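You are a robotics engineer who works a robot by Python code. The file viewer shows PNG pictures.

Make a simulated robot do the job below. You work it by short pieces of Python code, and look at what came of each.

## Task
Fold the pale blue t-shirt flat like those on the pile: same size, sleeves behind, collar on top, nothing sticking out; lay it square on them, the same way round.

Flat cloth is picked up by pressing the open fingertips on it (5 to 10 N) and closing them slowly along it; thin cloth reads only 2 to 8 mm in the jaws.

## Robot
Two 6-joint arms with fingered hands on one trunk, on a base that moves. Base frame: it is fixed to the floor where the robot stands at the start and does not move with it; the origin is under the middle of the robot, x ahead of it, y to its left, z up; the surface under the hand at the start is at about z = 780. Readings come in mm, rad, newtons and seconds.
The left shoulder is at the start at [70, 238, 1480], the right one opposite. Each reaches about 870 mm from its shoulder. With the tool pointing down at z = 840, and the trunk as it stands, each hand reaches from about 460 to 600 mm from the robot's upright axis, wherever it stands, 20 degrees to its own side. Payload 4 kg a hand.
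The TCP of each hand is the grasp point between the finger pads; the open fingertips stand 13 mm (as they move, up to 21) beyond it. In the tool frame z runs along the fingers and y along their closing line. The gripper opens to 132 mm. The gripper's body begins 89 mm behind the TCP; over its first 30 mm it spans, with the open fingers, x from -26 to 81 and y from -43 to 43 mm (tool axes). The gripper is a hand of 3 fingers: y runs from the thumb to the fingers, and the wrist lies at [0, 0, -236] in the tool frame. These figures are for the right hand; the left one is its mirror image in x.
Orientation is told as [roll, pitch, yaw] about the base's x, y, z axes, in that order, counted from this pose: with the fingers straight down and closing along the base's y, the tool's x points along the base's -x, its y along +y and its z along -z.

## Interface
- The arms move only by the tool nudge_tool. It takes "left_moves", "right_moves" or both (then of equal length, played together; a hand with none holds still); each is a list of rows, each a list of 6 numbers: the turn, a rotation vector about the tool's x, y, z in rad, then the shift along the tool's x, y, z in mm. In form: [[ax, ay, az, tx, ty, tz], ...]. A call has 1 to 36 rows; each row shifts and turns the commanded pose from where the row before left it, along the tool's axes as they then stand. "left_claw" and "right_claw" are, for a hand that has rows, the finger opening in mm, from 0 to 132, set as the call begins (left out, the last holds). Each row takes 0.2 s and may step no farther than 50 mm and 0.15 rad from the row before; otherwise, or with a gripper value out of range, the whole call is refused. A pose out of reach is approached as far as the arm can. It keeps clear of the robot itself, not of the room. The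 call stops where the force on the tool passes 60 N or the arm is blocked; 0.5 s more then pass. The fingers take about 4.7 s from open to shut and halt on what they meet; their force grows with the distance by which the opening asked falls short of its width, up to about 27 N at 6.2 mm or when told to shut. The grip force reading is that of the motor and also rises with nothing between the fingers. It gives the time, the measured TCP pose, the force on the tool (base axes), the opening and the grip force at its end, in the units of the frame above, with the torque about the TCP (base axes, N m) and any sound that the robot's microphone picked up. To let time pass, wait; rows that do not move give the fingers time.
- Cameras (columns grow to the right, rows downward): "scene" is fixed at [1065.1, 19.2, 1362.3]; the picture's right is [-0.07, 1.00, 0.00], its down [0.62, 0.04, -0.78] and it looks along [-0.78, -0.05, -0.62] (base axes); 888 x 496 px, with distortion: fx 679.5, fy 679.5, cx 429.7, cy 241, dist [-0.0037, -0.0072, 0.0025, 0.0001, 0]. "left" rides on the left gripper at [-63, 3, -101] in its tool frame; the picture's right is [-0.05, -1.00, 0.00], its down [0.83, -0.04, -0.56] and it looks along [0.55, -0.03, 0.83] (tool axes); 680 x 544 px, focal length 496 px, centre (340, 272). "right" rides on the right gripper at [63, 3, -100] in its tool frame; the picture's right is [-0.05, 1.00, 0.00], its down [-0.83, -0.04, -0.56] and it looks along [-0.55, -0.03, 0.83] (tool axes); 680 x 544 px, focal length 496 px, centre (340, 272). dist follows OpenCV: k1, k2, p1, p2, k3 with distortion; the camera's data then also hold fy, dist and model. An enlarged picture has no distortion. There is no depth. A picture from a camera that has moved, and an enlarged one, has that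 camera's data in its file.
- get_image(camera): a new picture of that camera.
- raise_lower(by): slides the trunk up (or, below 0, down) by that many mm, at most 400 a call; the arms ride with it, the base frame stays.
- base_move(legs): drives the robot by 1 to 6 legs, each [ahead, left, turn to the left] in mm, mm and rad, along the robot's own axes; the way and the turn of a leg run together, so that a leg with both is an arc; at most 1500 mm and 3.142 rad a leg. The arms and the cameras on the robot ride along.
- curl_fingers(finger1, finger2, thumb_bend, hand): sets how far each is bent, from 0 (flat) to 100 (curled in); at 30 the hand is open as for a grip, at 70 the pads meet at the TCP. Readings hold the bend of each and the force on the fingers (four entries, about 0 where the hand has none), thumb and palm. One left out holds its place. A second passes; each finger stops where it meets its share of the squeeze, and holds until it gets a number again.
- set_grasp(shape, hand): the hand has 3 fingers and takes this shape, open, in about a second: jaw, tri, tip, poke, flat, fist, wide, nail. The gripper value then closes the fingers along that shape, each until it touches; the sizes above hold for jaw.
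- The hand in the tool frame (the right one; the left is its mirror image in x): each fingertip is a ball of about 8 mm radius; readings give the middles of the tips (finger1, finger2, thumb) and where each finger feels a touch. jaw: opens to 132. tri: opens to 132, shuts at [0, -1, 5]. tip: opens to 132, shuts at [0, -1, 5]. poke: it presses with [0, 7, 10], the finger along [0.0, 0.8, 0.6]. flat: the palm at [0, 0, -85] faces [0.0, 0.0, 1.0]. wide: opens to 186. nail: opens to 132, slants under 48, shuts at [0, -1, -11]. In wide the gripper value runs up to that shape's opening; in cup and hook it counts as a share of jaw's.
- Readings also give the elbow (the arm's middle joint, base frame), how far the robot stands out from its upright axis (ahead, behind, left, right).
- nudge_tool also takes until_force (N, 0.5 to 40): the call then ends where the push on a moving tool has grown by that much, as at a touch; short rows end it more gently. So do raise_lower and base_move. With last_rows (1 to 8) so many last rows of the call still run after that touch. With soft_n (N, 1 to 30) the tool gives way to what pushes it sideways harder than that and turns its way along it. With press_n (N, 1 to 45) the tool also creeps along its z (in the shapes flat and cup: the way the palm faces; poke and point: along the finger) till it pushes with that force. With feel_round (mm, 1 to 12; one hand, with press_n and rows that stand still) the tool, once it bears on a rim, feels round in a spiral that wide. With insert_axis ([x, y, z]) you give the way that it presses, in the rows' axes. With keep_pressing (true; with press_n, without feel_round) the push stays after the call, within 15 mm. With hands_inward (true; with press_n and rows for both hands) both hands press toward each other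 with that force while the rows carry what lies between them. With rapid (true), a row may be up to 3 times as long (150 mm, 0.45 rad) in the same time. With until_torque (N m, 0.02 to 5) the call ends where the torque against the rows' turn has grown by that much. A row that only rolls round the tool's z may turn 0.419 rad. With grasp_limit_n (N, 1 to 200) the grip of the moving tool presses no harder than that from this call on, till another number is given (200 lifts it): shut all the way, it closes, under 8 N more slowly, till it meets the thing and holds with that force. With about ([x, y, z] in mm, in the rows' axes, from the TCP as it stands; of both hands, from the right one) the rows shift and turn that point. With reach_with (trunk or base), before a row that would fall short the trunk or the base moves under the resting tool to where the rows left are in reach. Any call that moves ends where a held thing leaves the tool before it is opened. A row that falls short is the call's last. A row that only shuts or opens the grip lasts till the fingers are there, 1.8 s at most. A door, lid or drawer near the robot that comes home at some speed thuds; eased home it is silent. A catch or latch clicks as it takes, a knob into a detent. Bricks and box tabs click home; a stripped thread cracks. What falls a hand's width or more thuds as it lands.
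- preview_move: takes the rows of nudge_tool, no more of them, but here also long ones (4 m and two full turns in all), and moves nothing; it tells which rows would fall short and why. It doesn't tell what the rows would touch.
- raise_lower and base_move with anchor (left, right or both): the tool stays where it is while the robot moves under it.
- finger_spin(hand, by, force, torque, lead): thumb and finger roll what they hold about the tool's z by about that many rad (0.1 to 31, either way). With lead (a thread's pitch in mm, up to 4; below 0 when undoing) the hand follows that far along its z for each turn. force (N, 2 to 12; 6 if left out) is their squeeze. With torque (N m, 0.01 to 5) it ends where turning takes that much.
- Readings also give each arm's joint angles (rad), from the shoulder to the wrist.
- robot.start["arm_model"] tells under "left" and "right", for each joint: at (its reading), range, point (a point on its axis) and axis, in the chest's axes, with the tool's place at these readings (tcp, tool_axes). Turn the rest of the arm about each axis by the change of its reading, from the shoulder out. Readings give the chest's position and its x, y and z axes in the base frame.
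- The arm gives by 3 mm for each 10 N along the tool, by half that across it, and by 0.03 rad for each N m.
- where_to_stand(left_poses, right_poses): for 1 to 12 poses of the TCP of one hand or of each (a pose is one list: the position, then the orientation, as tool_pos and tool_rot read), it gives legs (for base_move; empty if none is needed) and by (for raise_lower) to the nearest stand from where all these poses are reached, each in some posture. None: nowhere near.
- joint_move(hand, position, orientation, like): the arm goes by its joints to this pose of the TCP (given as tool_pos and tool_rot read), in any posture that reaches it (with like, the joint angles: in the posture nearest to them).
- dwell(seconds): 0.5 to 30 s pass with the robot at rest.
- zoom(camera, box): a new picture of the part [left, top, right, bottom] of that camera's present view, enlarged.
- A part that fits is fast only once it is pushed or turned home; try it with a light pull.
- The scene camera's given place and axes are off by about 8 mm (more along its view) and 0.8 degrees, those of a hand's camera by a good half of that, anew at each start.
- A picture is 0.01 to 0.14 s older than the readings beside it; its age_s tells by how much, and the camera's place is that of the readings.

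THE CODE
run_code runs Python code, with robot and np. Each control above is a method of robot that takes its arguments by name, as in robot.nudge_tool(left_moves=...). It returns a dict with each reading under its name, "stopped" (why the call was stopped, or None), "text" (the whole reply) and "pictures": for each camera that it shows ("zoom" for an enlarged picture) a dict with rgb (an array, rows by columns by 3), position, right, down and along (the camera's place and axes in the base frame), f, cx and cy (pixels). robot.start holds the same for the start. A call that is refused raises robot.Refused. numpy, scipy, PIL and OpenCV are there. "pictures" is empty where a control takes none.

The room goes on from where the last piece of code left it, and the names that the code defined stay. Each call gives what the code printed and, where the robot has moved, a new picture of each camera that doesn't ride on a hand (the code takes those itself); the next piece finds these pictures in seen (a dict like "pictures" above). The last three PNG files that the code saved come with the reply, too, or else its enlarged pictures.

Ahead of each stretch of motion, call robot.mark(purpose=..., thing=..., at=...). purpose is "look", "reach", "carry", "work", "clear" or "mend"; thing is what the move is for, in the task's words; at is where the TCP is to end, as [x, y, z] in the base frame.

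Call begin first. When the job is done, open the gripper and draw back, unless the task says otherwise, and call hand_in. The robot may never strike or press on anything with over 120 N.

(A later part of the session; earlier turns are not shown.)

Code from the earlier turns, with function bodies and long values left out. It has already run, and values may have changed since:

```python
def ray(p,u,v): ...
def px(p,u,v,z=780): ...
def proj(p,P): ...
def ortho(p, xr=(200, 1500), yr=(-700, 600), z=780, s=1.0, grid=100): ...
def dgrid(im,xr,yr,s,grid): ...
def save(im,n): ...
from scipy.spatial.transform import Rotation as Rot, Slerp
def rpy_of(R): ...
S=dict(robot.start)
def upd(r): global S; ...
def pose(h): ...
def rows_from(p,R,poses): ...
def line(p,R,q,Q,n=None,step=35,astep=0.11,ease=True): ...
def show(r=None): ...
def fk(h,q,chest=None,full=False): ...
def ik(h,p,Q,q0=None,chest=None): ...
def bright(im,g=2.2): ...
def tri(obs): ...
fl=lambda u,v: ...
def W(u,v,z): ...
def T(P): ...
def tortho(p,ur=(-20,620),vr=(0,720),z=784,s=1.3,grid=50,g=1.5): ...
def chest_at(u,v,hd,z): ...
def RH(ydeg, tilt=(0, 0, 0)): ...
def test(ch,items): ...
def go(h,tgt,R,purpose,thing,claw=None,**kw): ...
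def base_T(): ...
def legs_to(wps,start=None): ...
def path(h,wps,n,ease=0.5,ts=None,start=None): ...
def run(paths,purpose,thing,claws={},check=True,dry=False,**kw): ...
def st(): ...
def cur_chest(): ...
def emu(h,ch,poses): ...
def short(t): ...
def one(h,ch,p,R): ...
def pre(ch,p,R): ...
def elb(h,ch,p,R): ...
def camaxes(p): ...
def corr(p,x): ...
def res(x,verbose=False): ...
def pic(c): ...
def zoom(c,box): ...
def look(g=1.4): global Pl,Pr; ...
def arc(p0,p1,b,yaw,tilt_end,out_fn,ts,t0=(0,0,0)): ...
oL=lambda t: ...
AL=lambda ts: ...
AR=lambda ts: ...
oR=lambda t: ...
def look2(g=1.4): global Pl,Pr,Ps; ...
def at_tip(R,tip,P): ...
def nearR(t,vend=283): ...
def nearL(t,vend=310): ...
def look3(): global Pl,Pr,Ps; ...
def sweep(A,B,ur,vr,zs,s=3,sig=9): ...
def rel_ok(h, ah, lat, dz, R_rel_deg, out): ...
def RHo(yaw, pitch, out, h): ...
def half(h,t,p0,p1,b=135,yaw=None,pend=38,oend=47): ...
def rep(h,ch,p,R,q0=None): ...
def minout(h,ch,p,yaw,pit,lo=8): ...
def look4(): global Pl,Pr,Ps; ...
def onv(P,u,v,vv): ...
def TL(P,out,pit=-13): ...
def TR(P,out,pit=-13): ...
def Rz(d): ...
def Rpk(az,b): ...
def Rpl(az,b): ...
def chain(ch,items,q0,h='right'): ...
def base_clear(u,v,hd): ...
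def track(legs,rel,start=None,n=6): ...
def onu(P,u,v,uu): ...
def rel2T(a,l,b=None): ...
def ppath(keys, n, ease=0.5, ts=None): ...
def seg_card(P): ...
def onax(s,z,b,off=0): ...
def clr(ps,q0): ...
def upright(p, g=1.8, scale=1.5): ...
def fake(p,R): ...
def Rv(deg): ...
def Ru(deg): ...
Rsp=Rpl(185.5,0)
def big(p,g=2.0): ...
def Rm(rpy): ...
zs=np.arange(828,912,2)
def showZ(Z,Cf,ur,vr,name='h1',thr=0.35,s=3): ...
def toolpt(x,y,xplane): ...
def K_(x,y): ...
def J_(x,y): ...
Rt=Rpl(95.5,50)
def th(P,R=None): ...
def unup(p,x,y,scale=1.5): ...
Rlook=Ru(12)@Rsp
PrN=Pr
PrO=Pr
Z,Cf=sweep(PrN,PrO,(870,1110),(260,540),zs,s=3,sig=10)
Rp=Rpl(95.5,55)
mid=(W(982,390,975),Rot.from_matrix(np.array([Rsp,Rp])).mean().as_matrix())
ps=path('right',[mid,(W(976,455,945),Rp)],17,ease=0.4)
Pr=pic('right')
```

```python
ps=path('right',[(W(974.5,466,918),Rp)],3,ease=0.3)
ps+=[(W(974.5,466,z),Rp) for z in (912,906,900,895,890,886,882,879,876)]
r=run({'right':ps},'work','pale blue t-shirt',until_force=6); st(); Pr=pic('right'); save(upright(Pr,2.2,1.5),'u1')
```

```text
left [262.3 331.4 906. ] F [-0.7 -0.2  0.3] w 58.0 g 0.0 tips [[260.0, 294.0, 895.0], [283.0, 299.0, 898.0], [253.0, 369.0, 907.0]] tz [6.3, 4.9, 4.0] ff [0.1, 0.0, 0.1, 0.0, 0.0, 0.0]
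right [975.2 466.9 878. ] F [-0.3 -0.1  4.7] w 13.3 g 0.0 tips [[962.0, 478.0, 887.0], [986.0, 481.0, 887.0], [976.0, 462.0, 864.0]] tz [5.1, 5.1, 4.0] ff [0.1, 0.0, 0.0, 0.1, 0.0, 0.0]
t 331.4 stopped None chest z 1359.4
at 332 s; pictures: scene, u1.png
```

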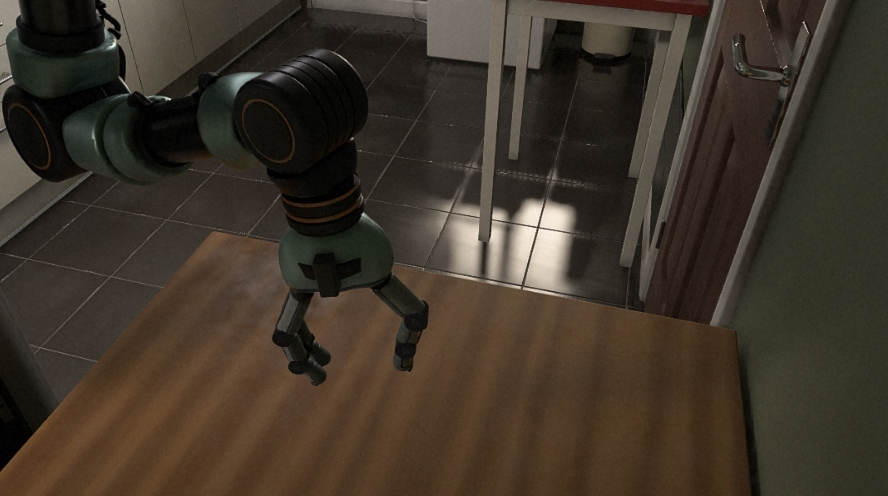

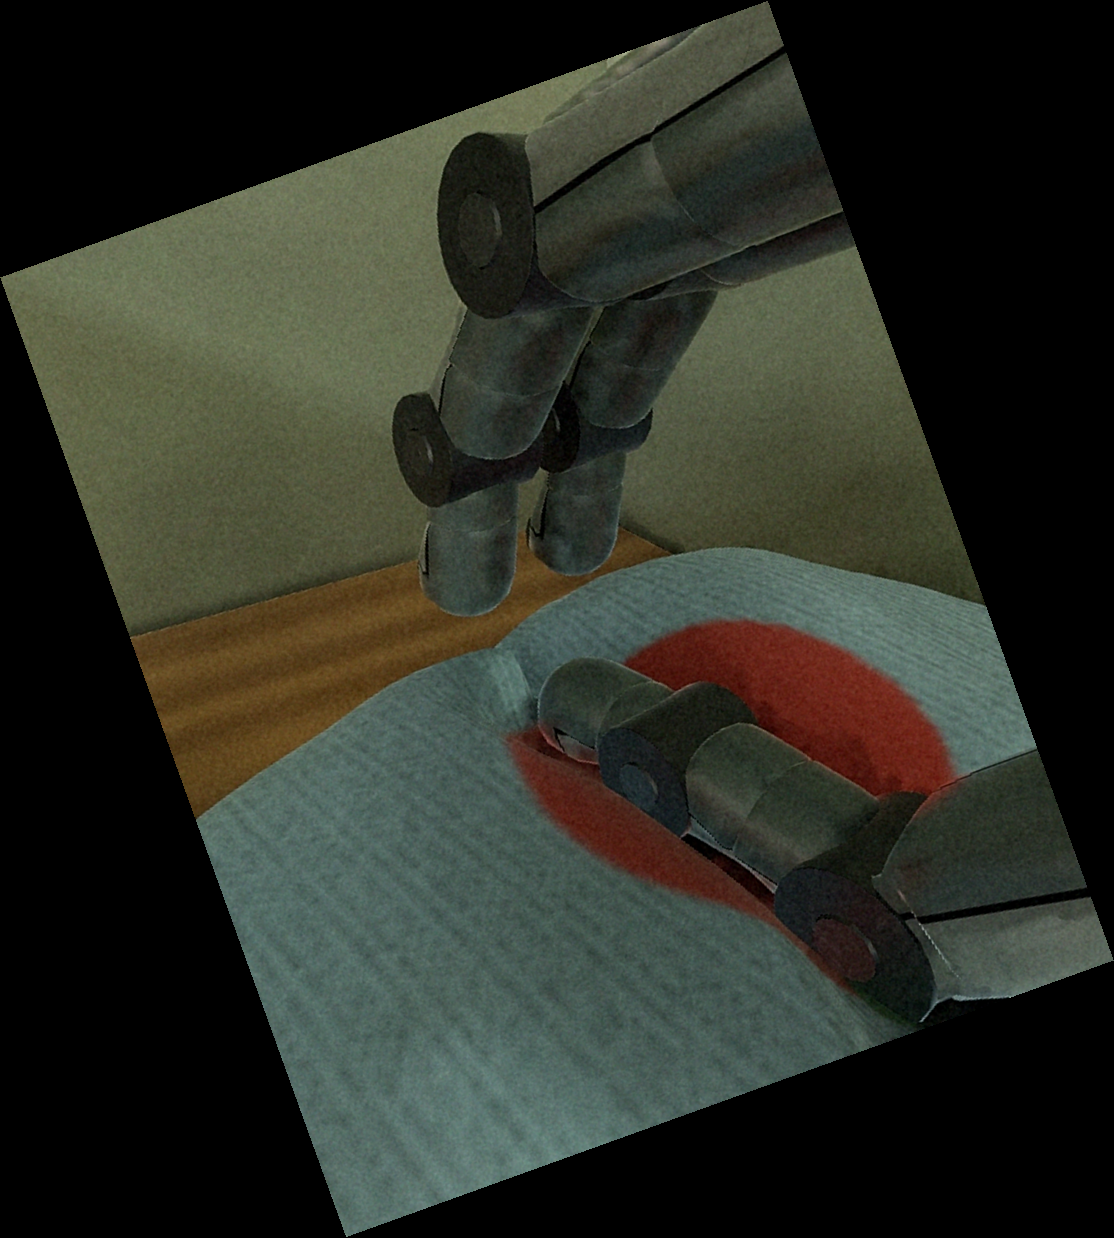

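```python
ps=path('right',[(W(975,465,905),Rp),(W(976,455,945),Rp)],5,ease=0.4)
r=run({'right':ps},'work','pale blue t-shirt'); st(); Pr=pic('right'); PrQ=Pr; save(upright(Pr,2.2,1.5),'u1')
```

```text
left [262.7 331.5 906.1] F [-0.5  0.1  0.1] w 58.0 g 0.0 tips [[261.0, 294.0, 895.0], [284.0, 299.0, 898.0], [254.0, 369.0, 907.0]] tz [6.3, 4.9, 4.0] ff [0.0, 0.0, 0.0, 0.1, 0.0, 0.1]
right [975.5 453.7 942.7] F [ 0.5 -0.3 -0.1] w 13.0 g 0.0 tips [[963.0, 465.0, 952.0], [986.0, 468.0, 952.0], [977.0, 448.0, 927.0]] tz [5.1, 5.1, 4.5] ff [0.0, 0.1, 0.0, 0.1, 0.0, 0.0]
t 333.3 stopped None chest z 1359.4
at 333 s; pictures: scene, u1.png
```

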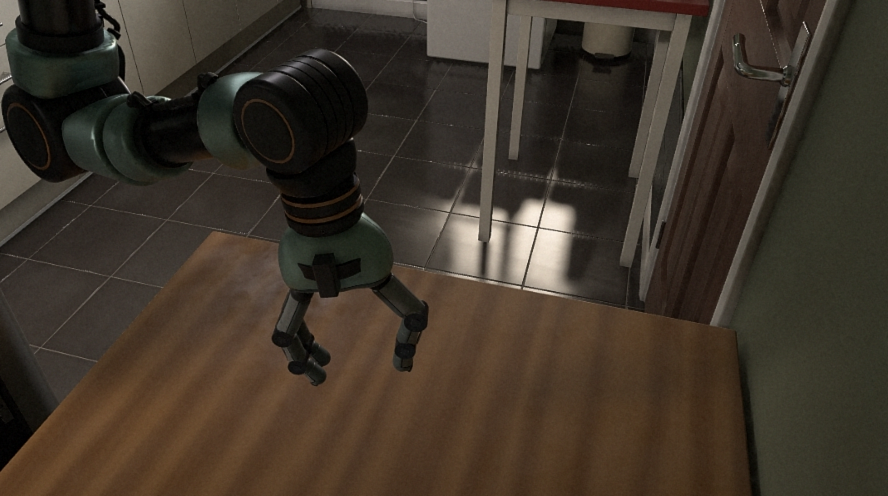

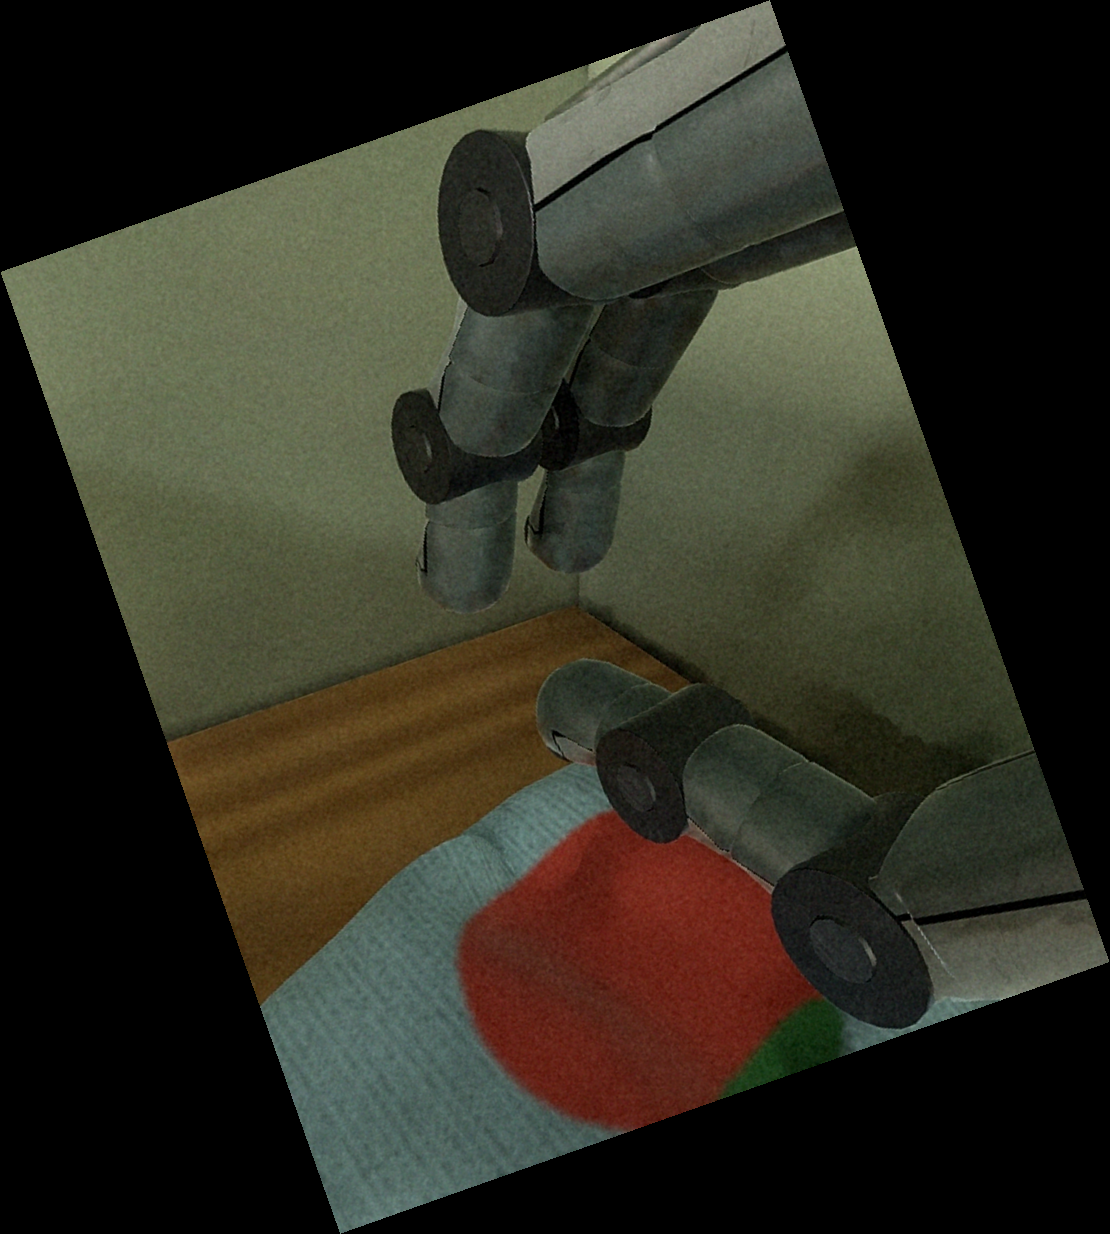

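```python
ps=path('right',[(W(1018,470,940),Rp)],4,ease=0.5)
clr([ps[-1],(W(1028,480,878),Rp),(W(1028,480,878),Rpl(90,57))],S['right_joint angles'])
r=run({'right':ps},'reach','pale blue t-shirt'); st(); Pr=pic('right'); PrR=Pr; save(upright(Pr,2.2,1.5),'u1')
Z,Cf=sweep(PrQ,PrR,(900,1110),(380,540),zs,s=4,sig=12); showZ(Z,Cf,(900,1110),(380,540),s=4)
```

```text
[1018.  470.  940.] e 0.0 m 0.2 card 206.0 el [ 818.   91. 1210.] wr [1037.  277. 1076.] [ 0.92  0.47  0.24  1.35 -0.86 -1.51]
[1028.  480.  878.] e 32.6 m 0.15 card 178.0 el [ 804.   93. 1194.] wr [1007.  274. 1030.] [ 0.87  0.42  0.19  1.42 -0.69 -1.61]
[1028.  480.  878.] e 24.3 m 0.15 card 171.0 el [ 800.   93. 1188.] wr [ 999.  273. 1020.] [ 0.85  0.41  0.19  1.5  -0.63 -1.62]
left [262.8 331.5 906.2] F [-0.6 -0.2  0. ] w 58.0 g 0.0 tips [[261.0, 294.0, 895.0], [284.0, 299.0, 898.0], [254.0, 369.0, 907.0]] tz [6.3, 4.9, 4.0] ff [0.1, 0.1, 0.0, 0.1, 0.0, 0.1]
right [1018.4  470.7  940.6] F [-0.1 -0.   0.3] w 13.0 g 0.0 tips [[1006.0, 482.0, 950.0], [1029.0, 485.0, 950.0], [1020.0, 465.0, 925.0]] tz [5.1, 5.1, 4.5] ff [0.1, 0.0, 0.1, 0.1, 0.0, 0.0]
t 334.7 stopped None chest z 1359.4
at 335 s; pictures: scene, u1.png, h1.png
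```

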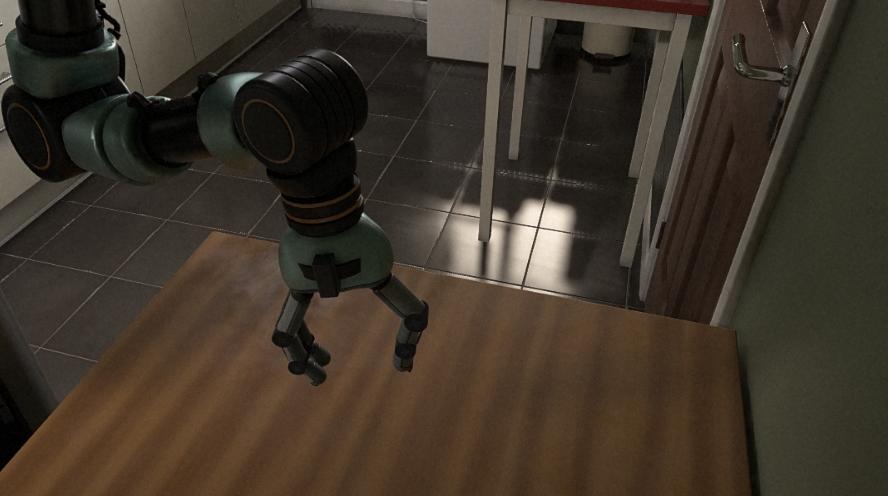

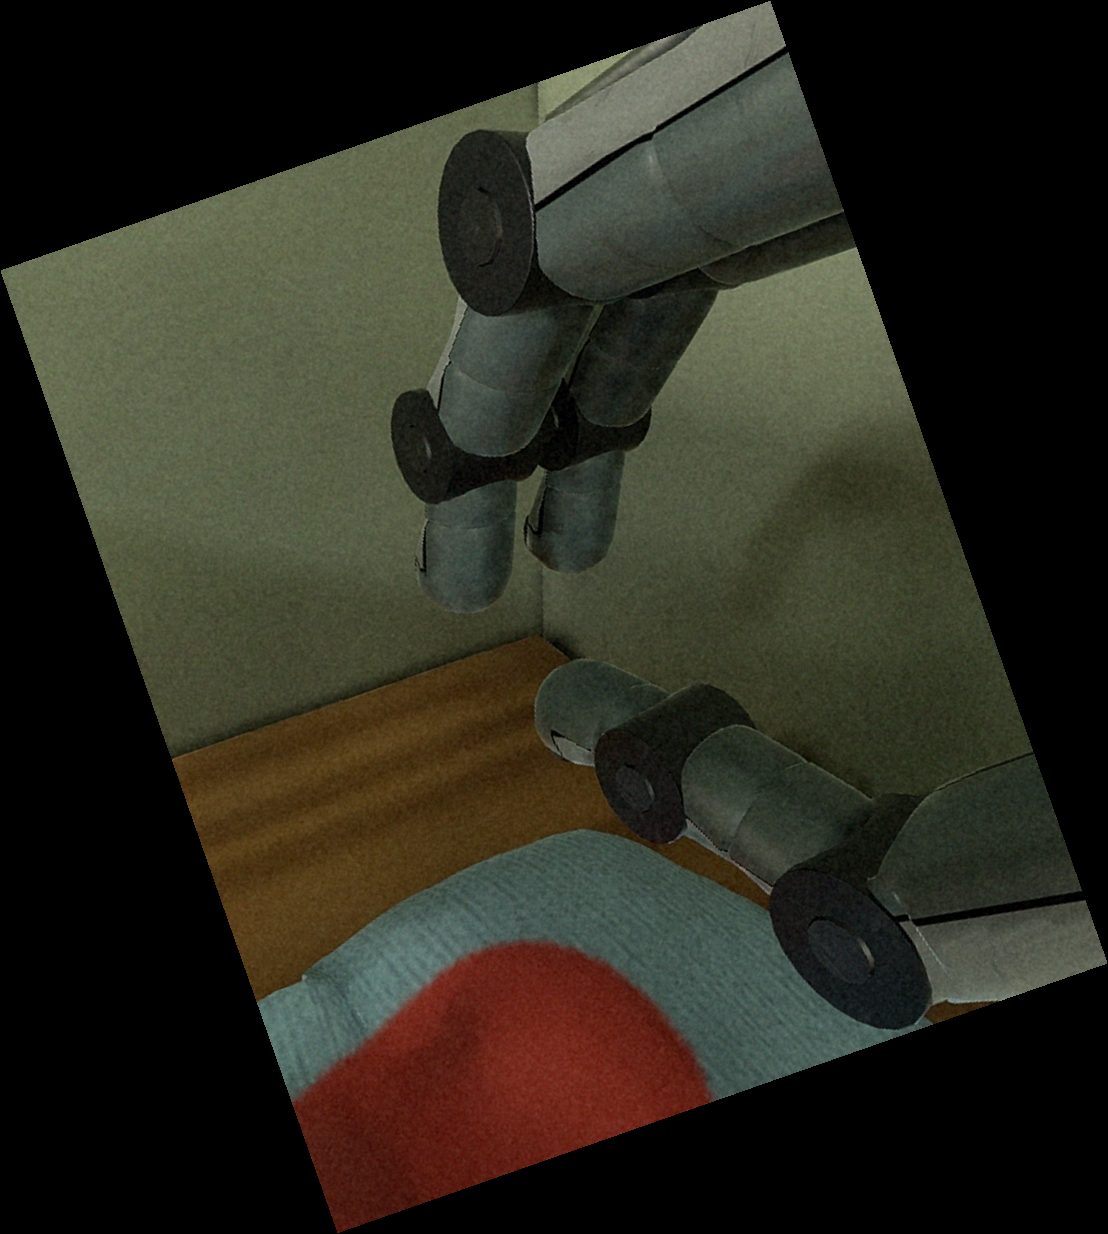

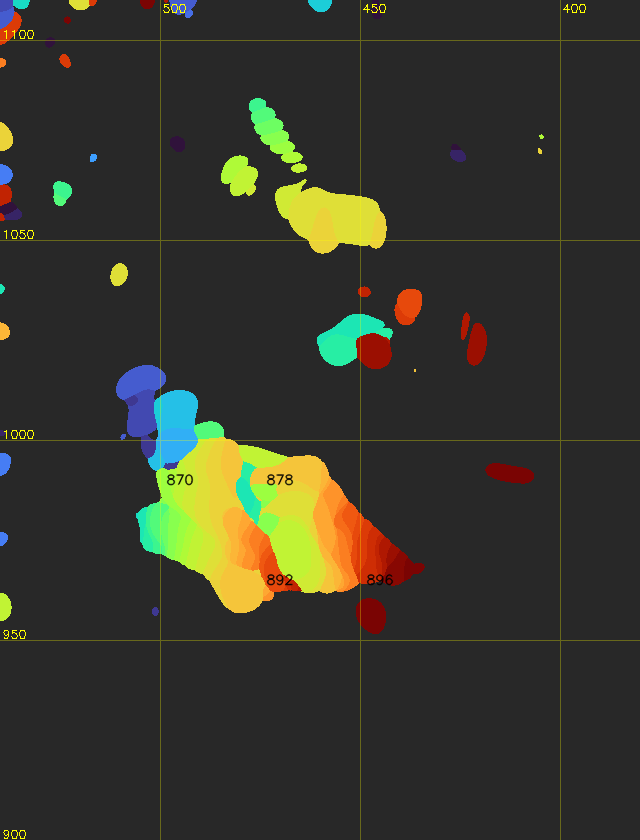

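```python
Rq=Rpl(72,55)
ps=path('right',[(W(1022,473,925),Rpl(80,55)),(W(1024,474,905),Rq),(W(1025,475,888),Rq),(W(1026,476,880),Rq)],9,ease=0.5)
ps2=path('right',[(W(1034,481,879),Rq)],3,ease=0,start=ps[-1])
clr(ps[::2]+ps2,S['right_joint angles'])
r=run({'right':ps+ps2},'work','pale blue t-shirt')
if r is not None:
    st(); Pr=pic('right'); save(upright(Pr,2.2,1.5),'u1')
```

```text
[1019.  471.  940.] e 0.0 m 0.36 card 199.0 el [ 813.   78. 1188.] wr [1032.  277. 1075.] [ 0.83  0.47  0.39  1.32 -0.84 -1.39]
[1020.  472.  935.] e 0.0 m 0.58 card 185.0 el [ 802.   58. 1159.] wr [1012.  278. 1070.] [ 0.7   0.46  0.61  1.22 -0.75 -1.15]
[1022.  473.  924.] e 0.0 m 0.69 card 167.0 el [ 789.   49. 1140.] wr [ 987.  283. 1060.] [ 0.62  0.43  0.72  1.06 -0.63 -0.9 ]
[1024.  474.  905.] e 0.0 m 0.69 card 147.0 el [ 776.   52. 1131.] wr [ 964.  290. 1041.] [ 0.6   0.38  0.72  0.89 -0.51 -0.7 ]
[1026.  476.  880.] e 0.0 m 0.45 card 141.0 el [ 778.   75. 1149.] wr [ 966.  292. 1016.] [ 0.7   0.36  0.48  1.1  -0.42 -0.98]
[1029.  478.  880.] e 0.0 m 0.38 card 142.0 el [ 780.   82. 1157.] wr [ 969.  294. 1015.] [ 0.73  0.36  0.42  1.16 -0.41 -1.06]
[1031.  479.  879.] e 0.0 m 0.29 card 144.0 el [ 783.   92. 1169.] wr [ 971.  295. 1015.] [ 0.79  0.36  0.32  1.24 -0.4  -1.17]
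[1034.  481.  879.] e 1.2 m 0.15 card 148.0 el [ 787.  105. 1186.] wr [ 973.  296. 1015.] [ 0.86  0.35  0.19  1.37 -0.39 -1.34]
left [262.3 331.5 906. ] F [-0.9 -0.2  0.1] w 58.0 g 0.0 tips [[260.0, 294.0, 895.0], [283.0, 299.0, 898.0], [253.0, 369.0, 907.0]] tz [6.3, 4.9, 4.0] ff [0.0, 0.0, 0.0, 0.0, 0.1, 0.1]
right [1033.7  481.1  879. ] F [-0.7 -0.4  2.5] w 14.4 g 0.1 tips [[1026.0, 497.0, 888.0], [1049.0, 490.0, 888.0], [1032.0, 475.0, 863.0]] tz [5.1, 5.1, 4.5] ff [0.0, 0.0, 0.2, 0.1, 0.1, 0.0]
t 337.5 stopped None chest z 1359.4
at 338 s; pictures: scene, u1.png
```

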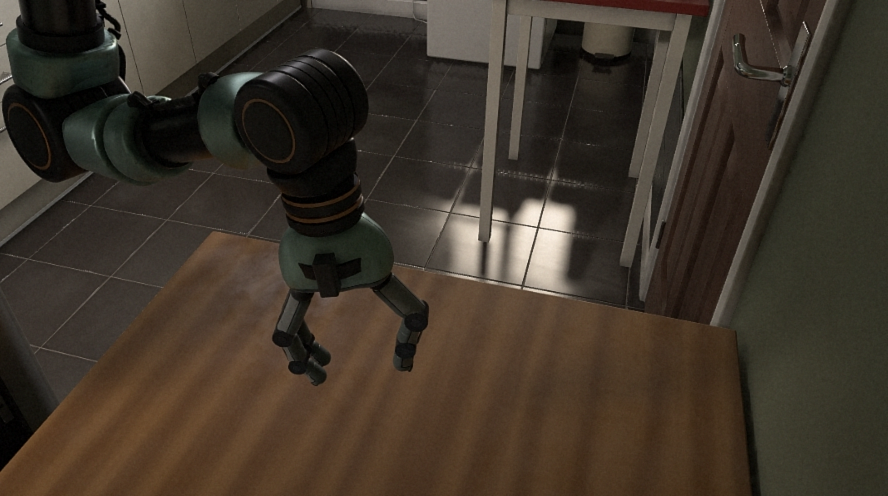

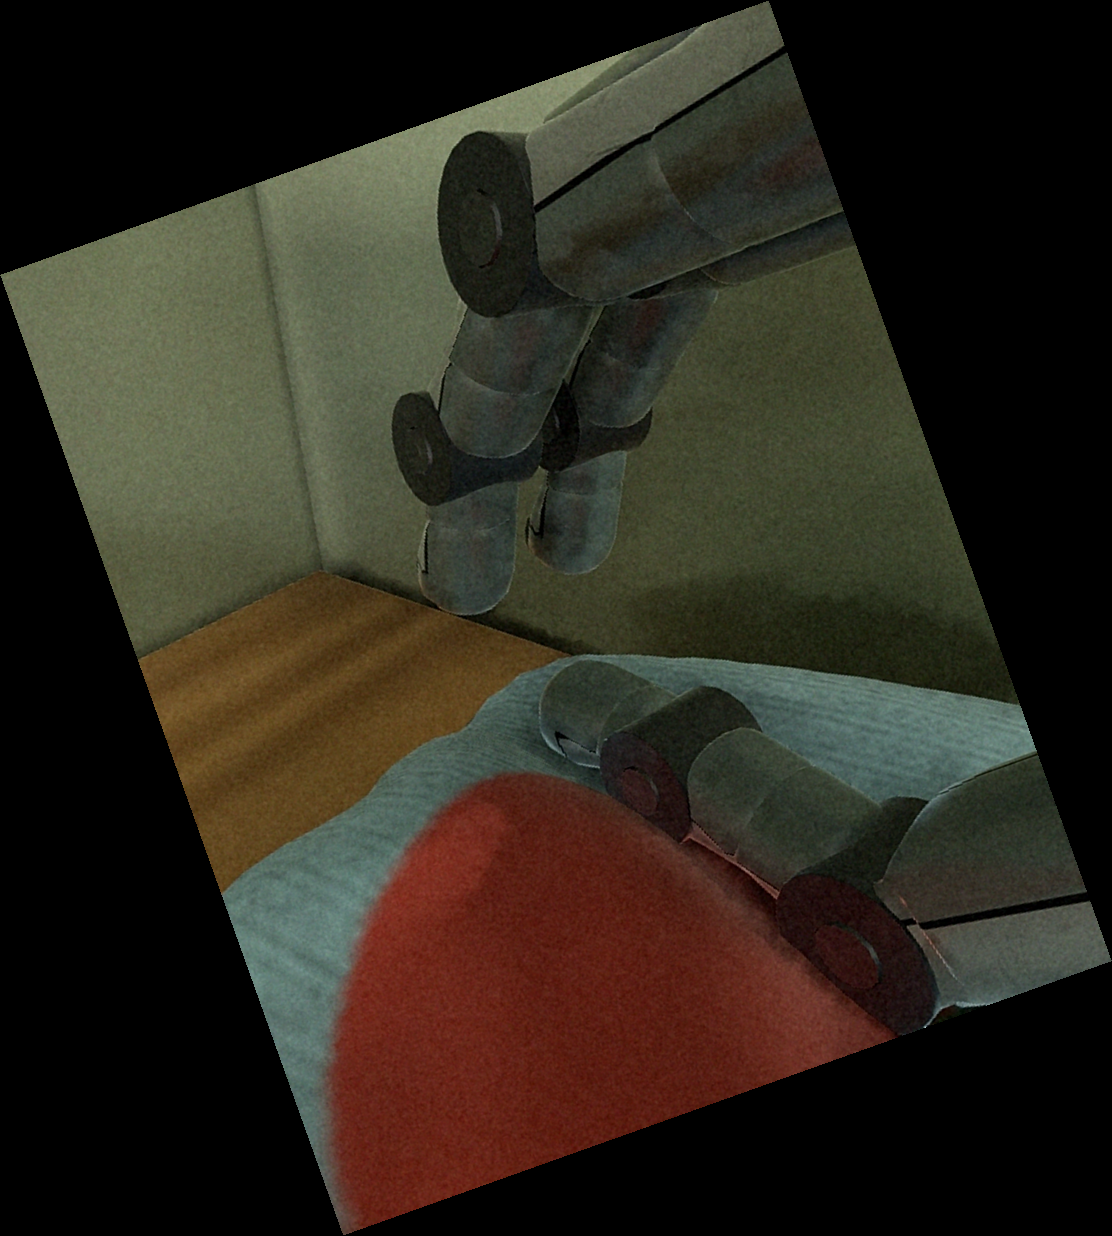

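```python
Rn=Rpl(99,55)
ps=path('right',[(W(1031,479,905),Rq),(W(1005,472,928),Rpl(80,55)),(W(955,462,926),Rpl(95,55)),(W(937,460,905),Rn),(W(935,461,879),Rn)],14,ease=0.4)
ps2=path('right',[(W(931,474,878),Rn)],4,ease=0,start=ps[-1])
clr(ps[::2]+ps2[-1:],S['right_joint angles'])
r=run({'right':ps+ps2},'work','pale blue t-shirt')
if r is not None:
    st(); Pr=pic('right'); save(upright(Pr,2.2,1.5),'u1')
```

```text
[1033.  480.  890.] e 0.0 m 0.38 card 147.0 el [ 782.   84. 1162.] wr [ 974.  297. 1026.] [ 0.75  0.37  0.42  1.13 -0.43 -1.03]
[1028.  478.  911.] e 0.0 m 0.63 card 152.0 el [ 781.   59. 1141.] wr [ 973.  292. 1047.] [ 0.65  0.39  0.66  0.96 -0.52 -0.8 ]
[1007.  472.  928.] e 0.0 m 0.81 card 161.0 el [ 781.   37. 1128.] wr [ 971.  282. 1063.] [ 0.56  0.42  0.84  0.98 -0.64 -0.79]
[985. 468. 928.] e 0.0 m 0.83 card 166.0 el [ 782.   28. 1124.] wr [ 972.  275. 1063.] [ 0.53  0.43  0.88  1.08 -0.72 -0.92]
[963. 463. 927.] e 0.0 m 0.84 card 168.0 el [ 783.   23. 1122.] wr [ 972.  270. 1062.] [ 0.52  0.44  0.9   1.17 -0.8  -1.03]
[940. 460. 913.] e 0.0 m 0.83 card 163.0 el [ 779.   23. 1119.] wr [ 967.  268. 1049.] [ 0.51  0.42  0.88  1.23 -0.84 -1.15]
[935. 461. 889.] e 0.0 m 0.71 card 155.0 el [ 776.   35. 1123.] wr [ 966.  269. 1025.] [ 0.54  0.4   0.75  1.29 -0.82 -1.29]
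[931. 474. 878.] e 0.0 m 0.56 card 142.0 el [ 773.   58. 1135.] wr [ 961.  283. 1014.] [ 0.62  0.37  0.6   1.31 -0.79 -1.39]
left [262.5 331.6 906.1] F [-0.3  0.1  0. ] w 58.0 g 0.1 tips [[260.0, 294.0, 895.0], [283.0, 299.0, 898.0], [254.0, 369.0, 907.0]] tz [6.3, 4.9, 4.0] ff [0.0, 0.1, 0.0, 0.0, 0.1, 0.0]
right [930.7 473.1 878.7] F [ 0.4 -1.9  3.5] w 13.3 g 0.1 tips [[917.0, 484.0, 888.0], [941.0, 488.0, 888.0], [932.0, 467.0, 863.0]] tz [5.1, 5.1, 4.5] ff [0.0, 0.0, 0.0, 0.0, 0.0, 0.0]
t 341.5 stopped None chest z 1359.4
at 342 s; pictures: scene, u1.png
```

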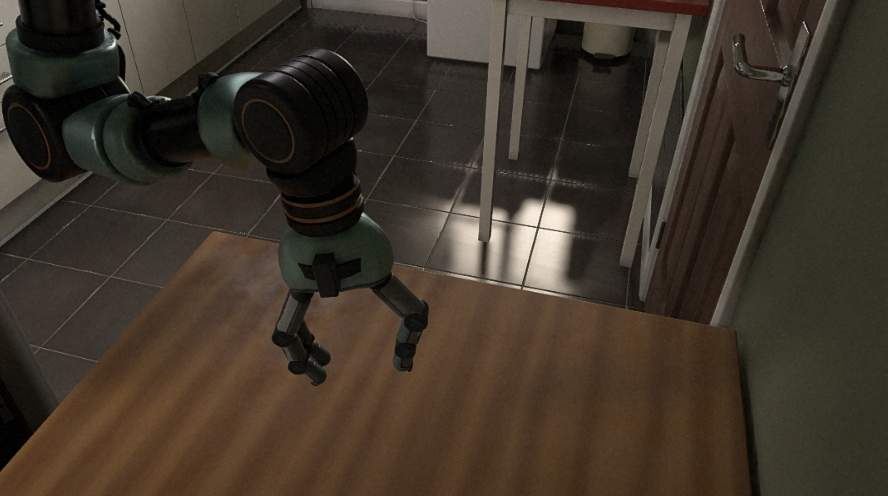

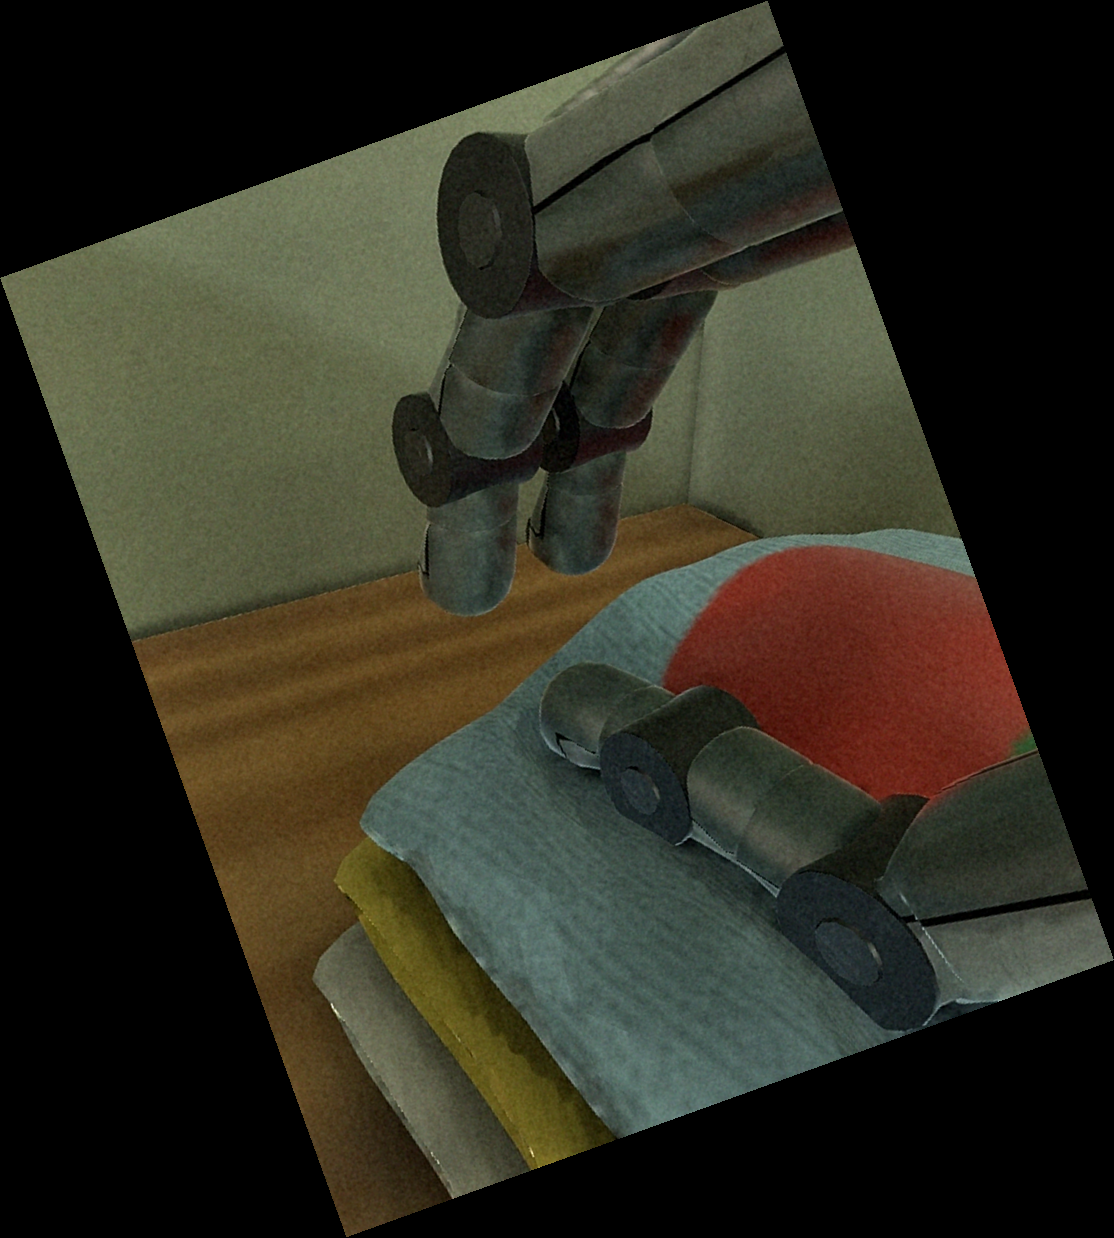

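```python
for k,(x,y),zz in [('blue corner',(362,825),(848,854,860)),('blue side',(615,1135),(848,854)),('y corner',(337,878),(825,830,835)),('y corner top',(362,842),(830,835)),('y side',(535,1168),(825,830)),('g corner',(314,975),(805,810))]:
    print(k,[T(px(*unup(Pr,x,y),z)).round() for z in zz])
```

```text
blue corner [array([892., 478., 848.]), array([891., 472., 854.]), array([890., 466., 860.])]
blue side [array([901., 416., 848.]), array([899., 414., 854.])]
y corner [array([889., 491., 825.]), array([888., 486., 830.]), array([887., 482., 835.])]
y corner top [array([895., 492., 830.]), array([894., 487., 835.])]
y side [array([896., 427., 825.]), array([895., 425., 830.])]
g corner [array([880., 488., 805.]), array([880., 484., 810.])]
at 342 s; pictures: none, as the robot has not moved
```

```python
ps=path('right',[(W(932,472,905),Rn)],2,ease=0)
run({'right':ps},'clear','pale blue t-shirt')
Rview2=Rv(24)@Rpl(95.5,16)
ps=path('right',[(W(945,445,975),Rv(8)@Rpl(97,40)),(W(968,385,1030),Rview2)],14,ease=0.5)
clr(ps[::3]+ps[-1:],S['right_joint angles'])
r=run({'right':ps},'look','pale blue t-shirt',claws={'right':112})
if r is not None:
    st(); Pr=pic('right'); PrS=Pr; save(big(Pr,2.1),'f1')
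    im=tortho(Pr,(850,1130),(240,540),z=858,s=3,grid=50,g=2.0); save(im,'o1')
```

```text
[933. 470. 913.] e 0.0 m 0.8 card 155.0 el [ 778.   36. 1124.] wr [ 965.  282. 1053.] [ 0.55  0.4   0.84  1.19 -0.87 -1.14]
[940. 456. 954.] e 0.0 m 0.86 card 177.0 el [ 792.   33. 1134.] wr [ 978.  289. 1117.] [ 0.57  0.45  0.98  1.02 -1.08 -0.85]
[950. 434. 990.] e 0.0 m 0.66 card 205.0 el [ 810.   50. 1161.] wr [1004.  299. 1177.] [ 0.69  0.49  0.96  0.94 -1.35 -0.72]
[ 959.  410. 1017.] e 0.0 m 0.43 card 228.0 el [ 824.   76. 1202.] wr [1037.  311. 1217.] [ 0.87  0.51  0.78  0.87 -1.58 -0.71]
[ 966.  390. 1029.] e 0.0 m 0.32 card 234.0 el [ 832.  100. 1246.] wr [1061.  319. 1233.] [ 1.05  0.51  0.52  0.76 -1.69 -0.78]
[ 968.  385. 1030.] e 0.0 m 0.32 card 235.0 el [ 834.  106. 1262.] wr [1066.  320. 1235.] [ 1.11  0.5   0.41  0.73 -1.69 -0.81]
left [262.8 331.7 906. ] F [-0.4 -0.3  0.1] w 58.0 g 0.0 tips [[261.0, 294.0, 895.0], [284.0, 299.0, 898.0], [254.0, 369.0, 907.0]] tz [6.3, 4.9, 4.0] ff [0.0, 0.1, 0.0, 0.0, 0.0, 0.0]
right [ 969.3  385.6 1030.3] F [-0.6 -0.   0.1] w 112.3 g 0.1 tips [[958.0, 448.0, 1049.0], [980.0, 450.0, 1039.0], [966.0, 324.0, 1007.0]] tz [5.8, 6.0, 4.3] ff [0.1, 0.0, 0.0, 0.0, 0.0, 0.0]
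t 346.0 stopped None chest z 1359.4
at 346 s; pictures: scene, f1.png, o1.png
```

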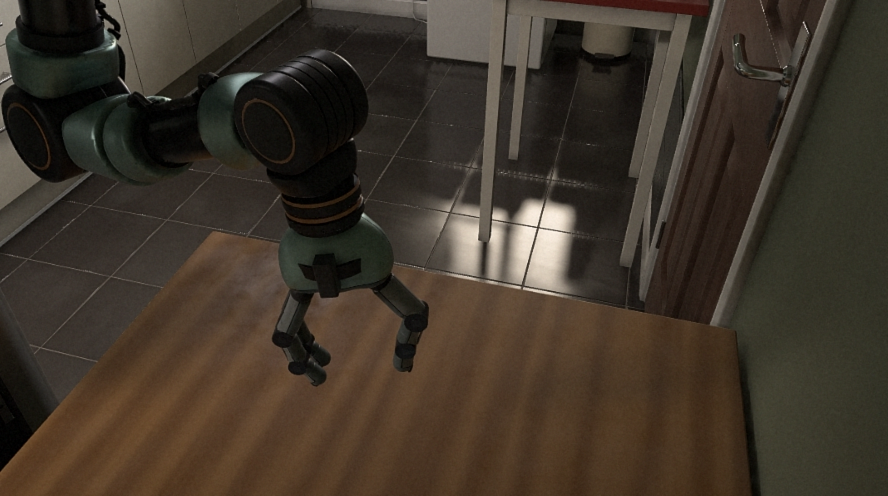

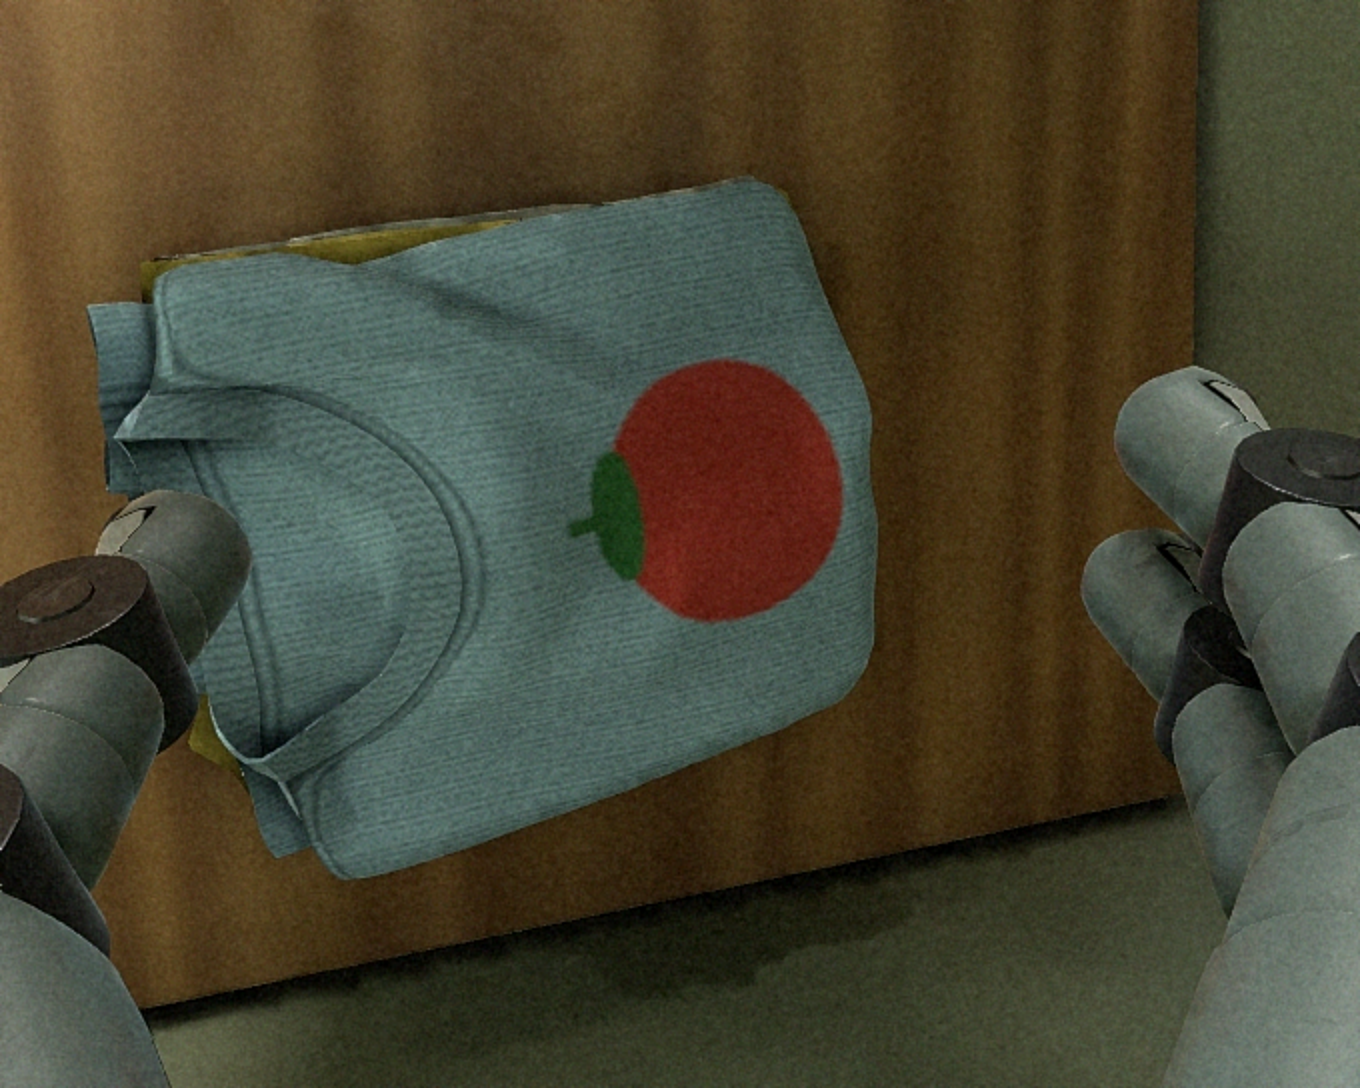

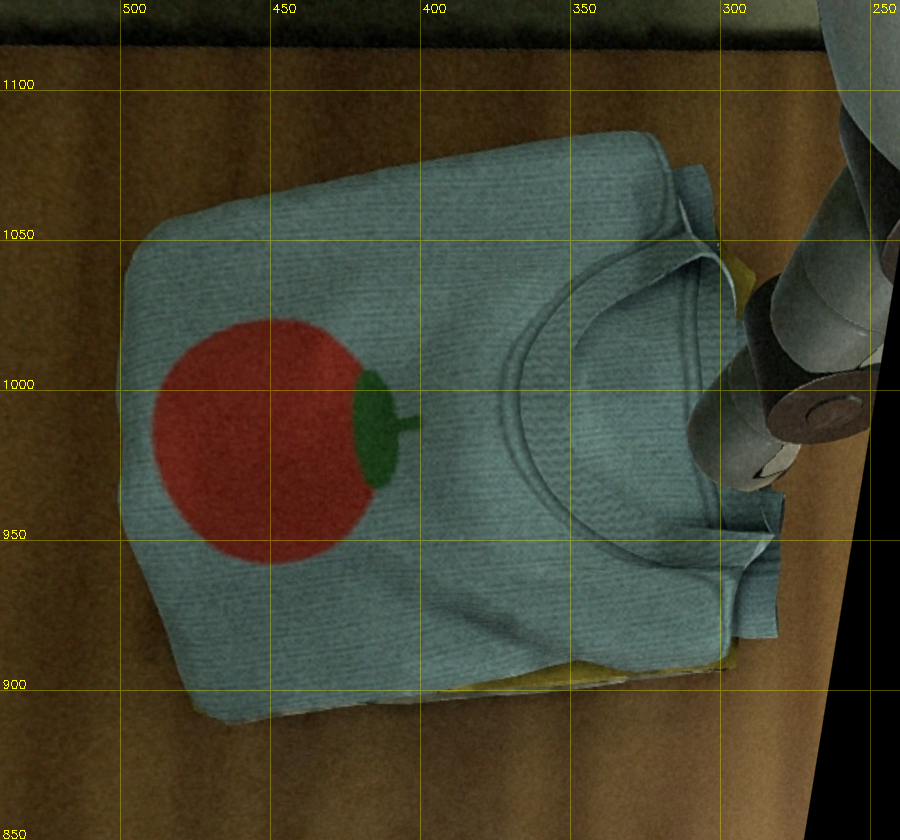

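```python
ps=path('right',[(W(985,320,1015),Rv(26)@Rpl(95.5,25))],4,ease=0.5)
r=run({'right':ps},'look','pale blue t-shirt'); st(); Pr=pic('right'); PrT=Pr; save(big(Pr,2.1),'f1')
Z,Cf=sweep(PrS,PrT,(870,1110),(260,540),zs,s=3,sig=12); showZ(Z,Cf,(870,1110),(260,540),thr=0.25)
```

```text
left [262.8 331.7 906. ] F [-0.3 -0.3 -0.1] w 58.0 g 0.2 tips [[261.0, 294.0, 895.0], [284.0, 299.0, 898.0], [254.0, 369.0, 907.0]] tz [6.3, 4.9, 4.0] ff [0.0, 0.1, 0.0, 0.0, 0.0, 0.0]
right [ 985.1  319.7 1014.4] F [-0.4  0.   0.1] w 112.3 g 0.1 tips [[978.0, 379.0, 1042.0], [1000.0, 381.0, 1031.0], [977.0, 263.0, 983.0]] tz [5.8, 6.0, 4.3] ff [0.0, 0.0, 0.0, 0.0, 0.0, 0.0]
t 347.4 stopped None chest z 1359.4
at 347 s; pictures: scene, f1.png, h1.png
```

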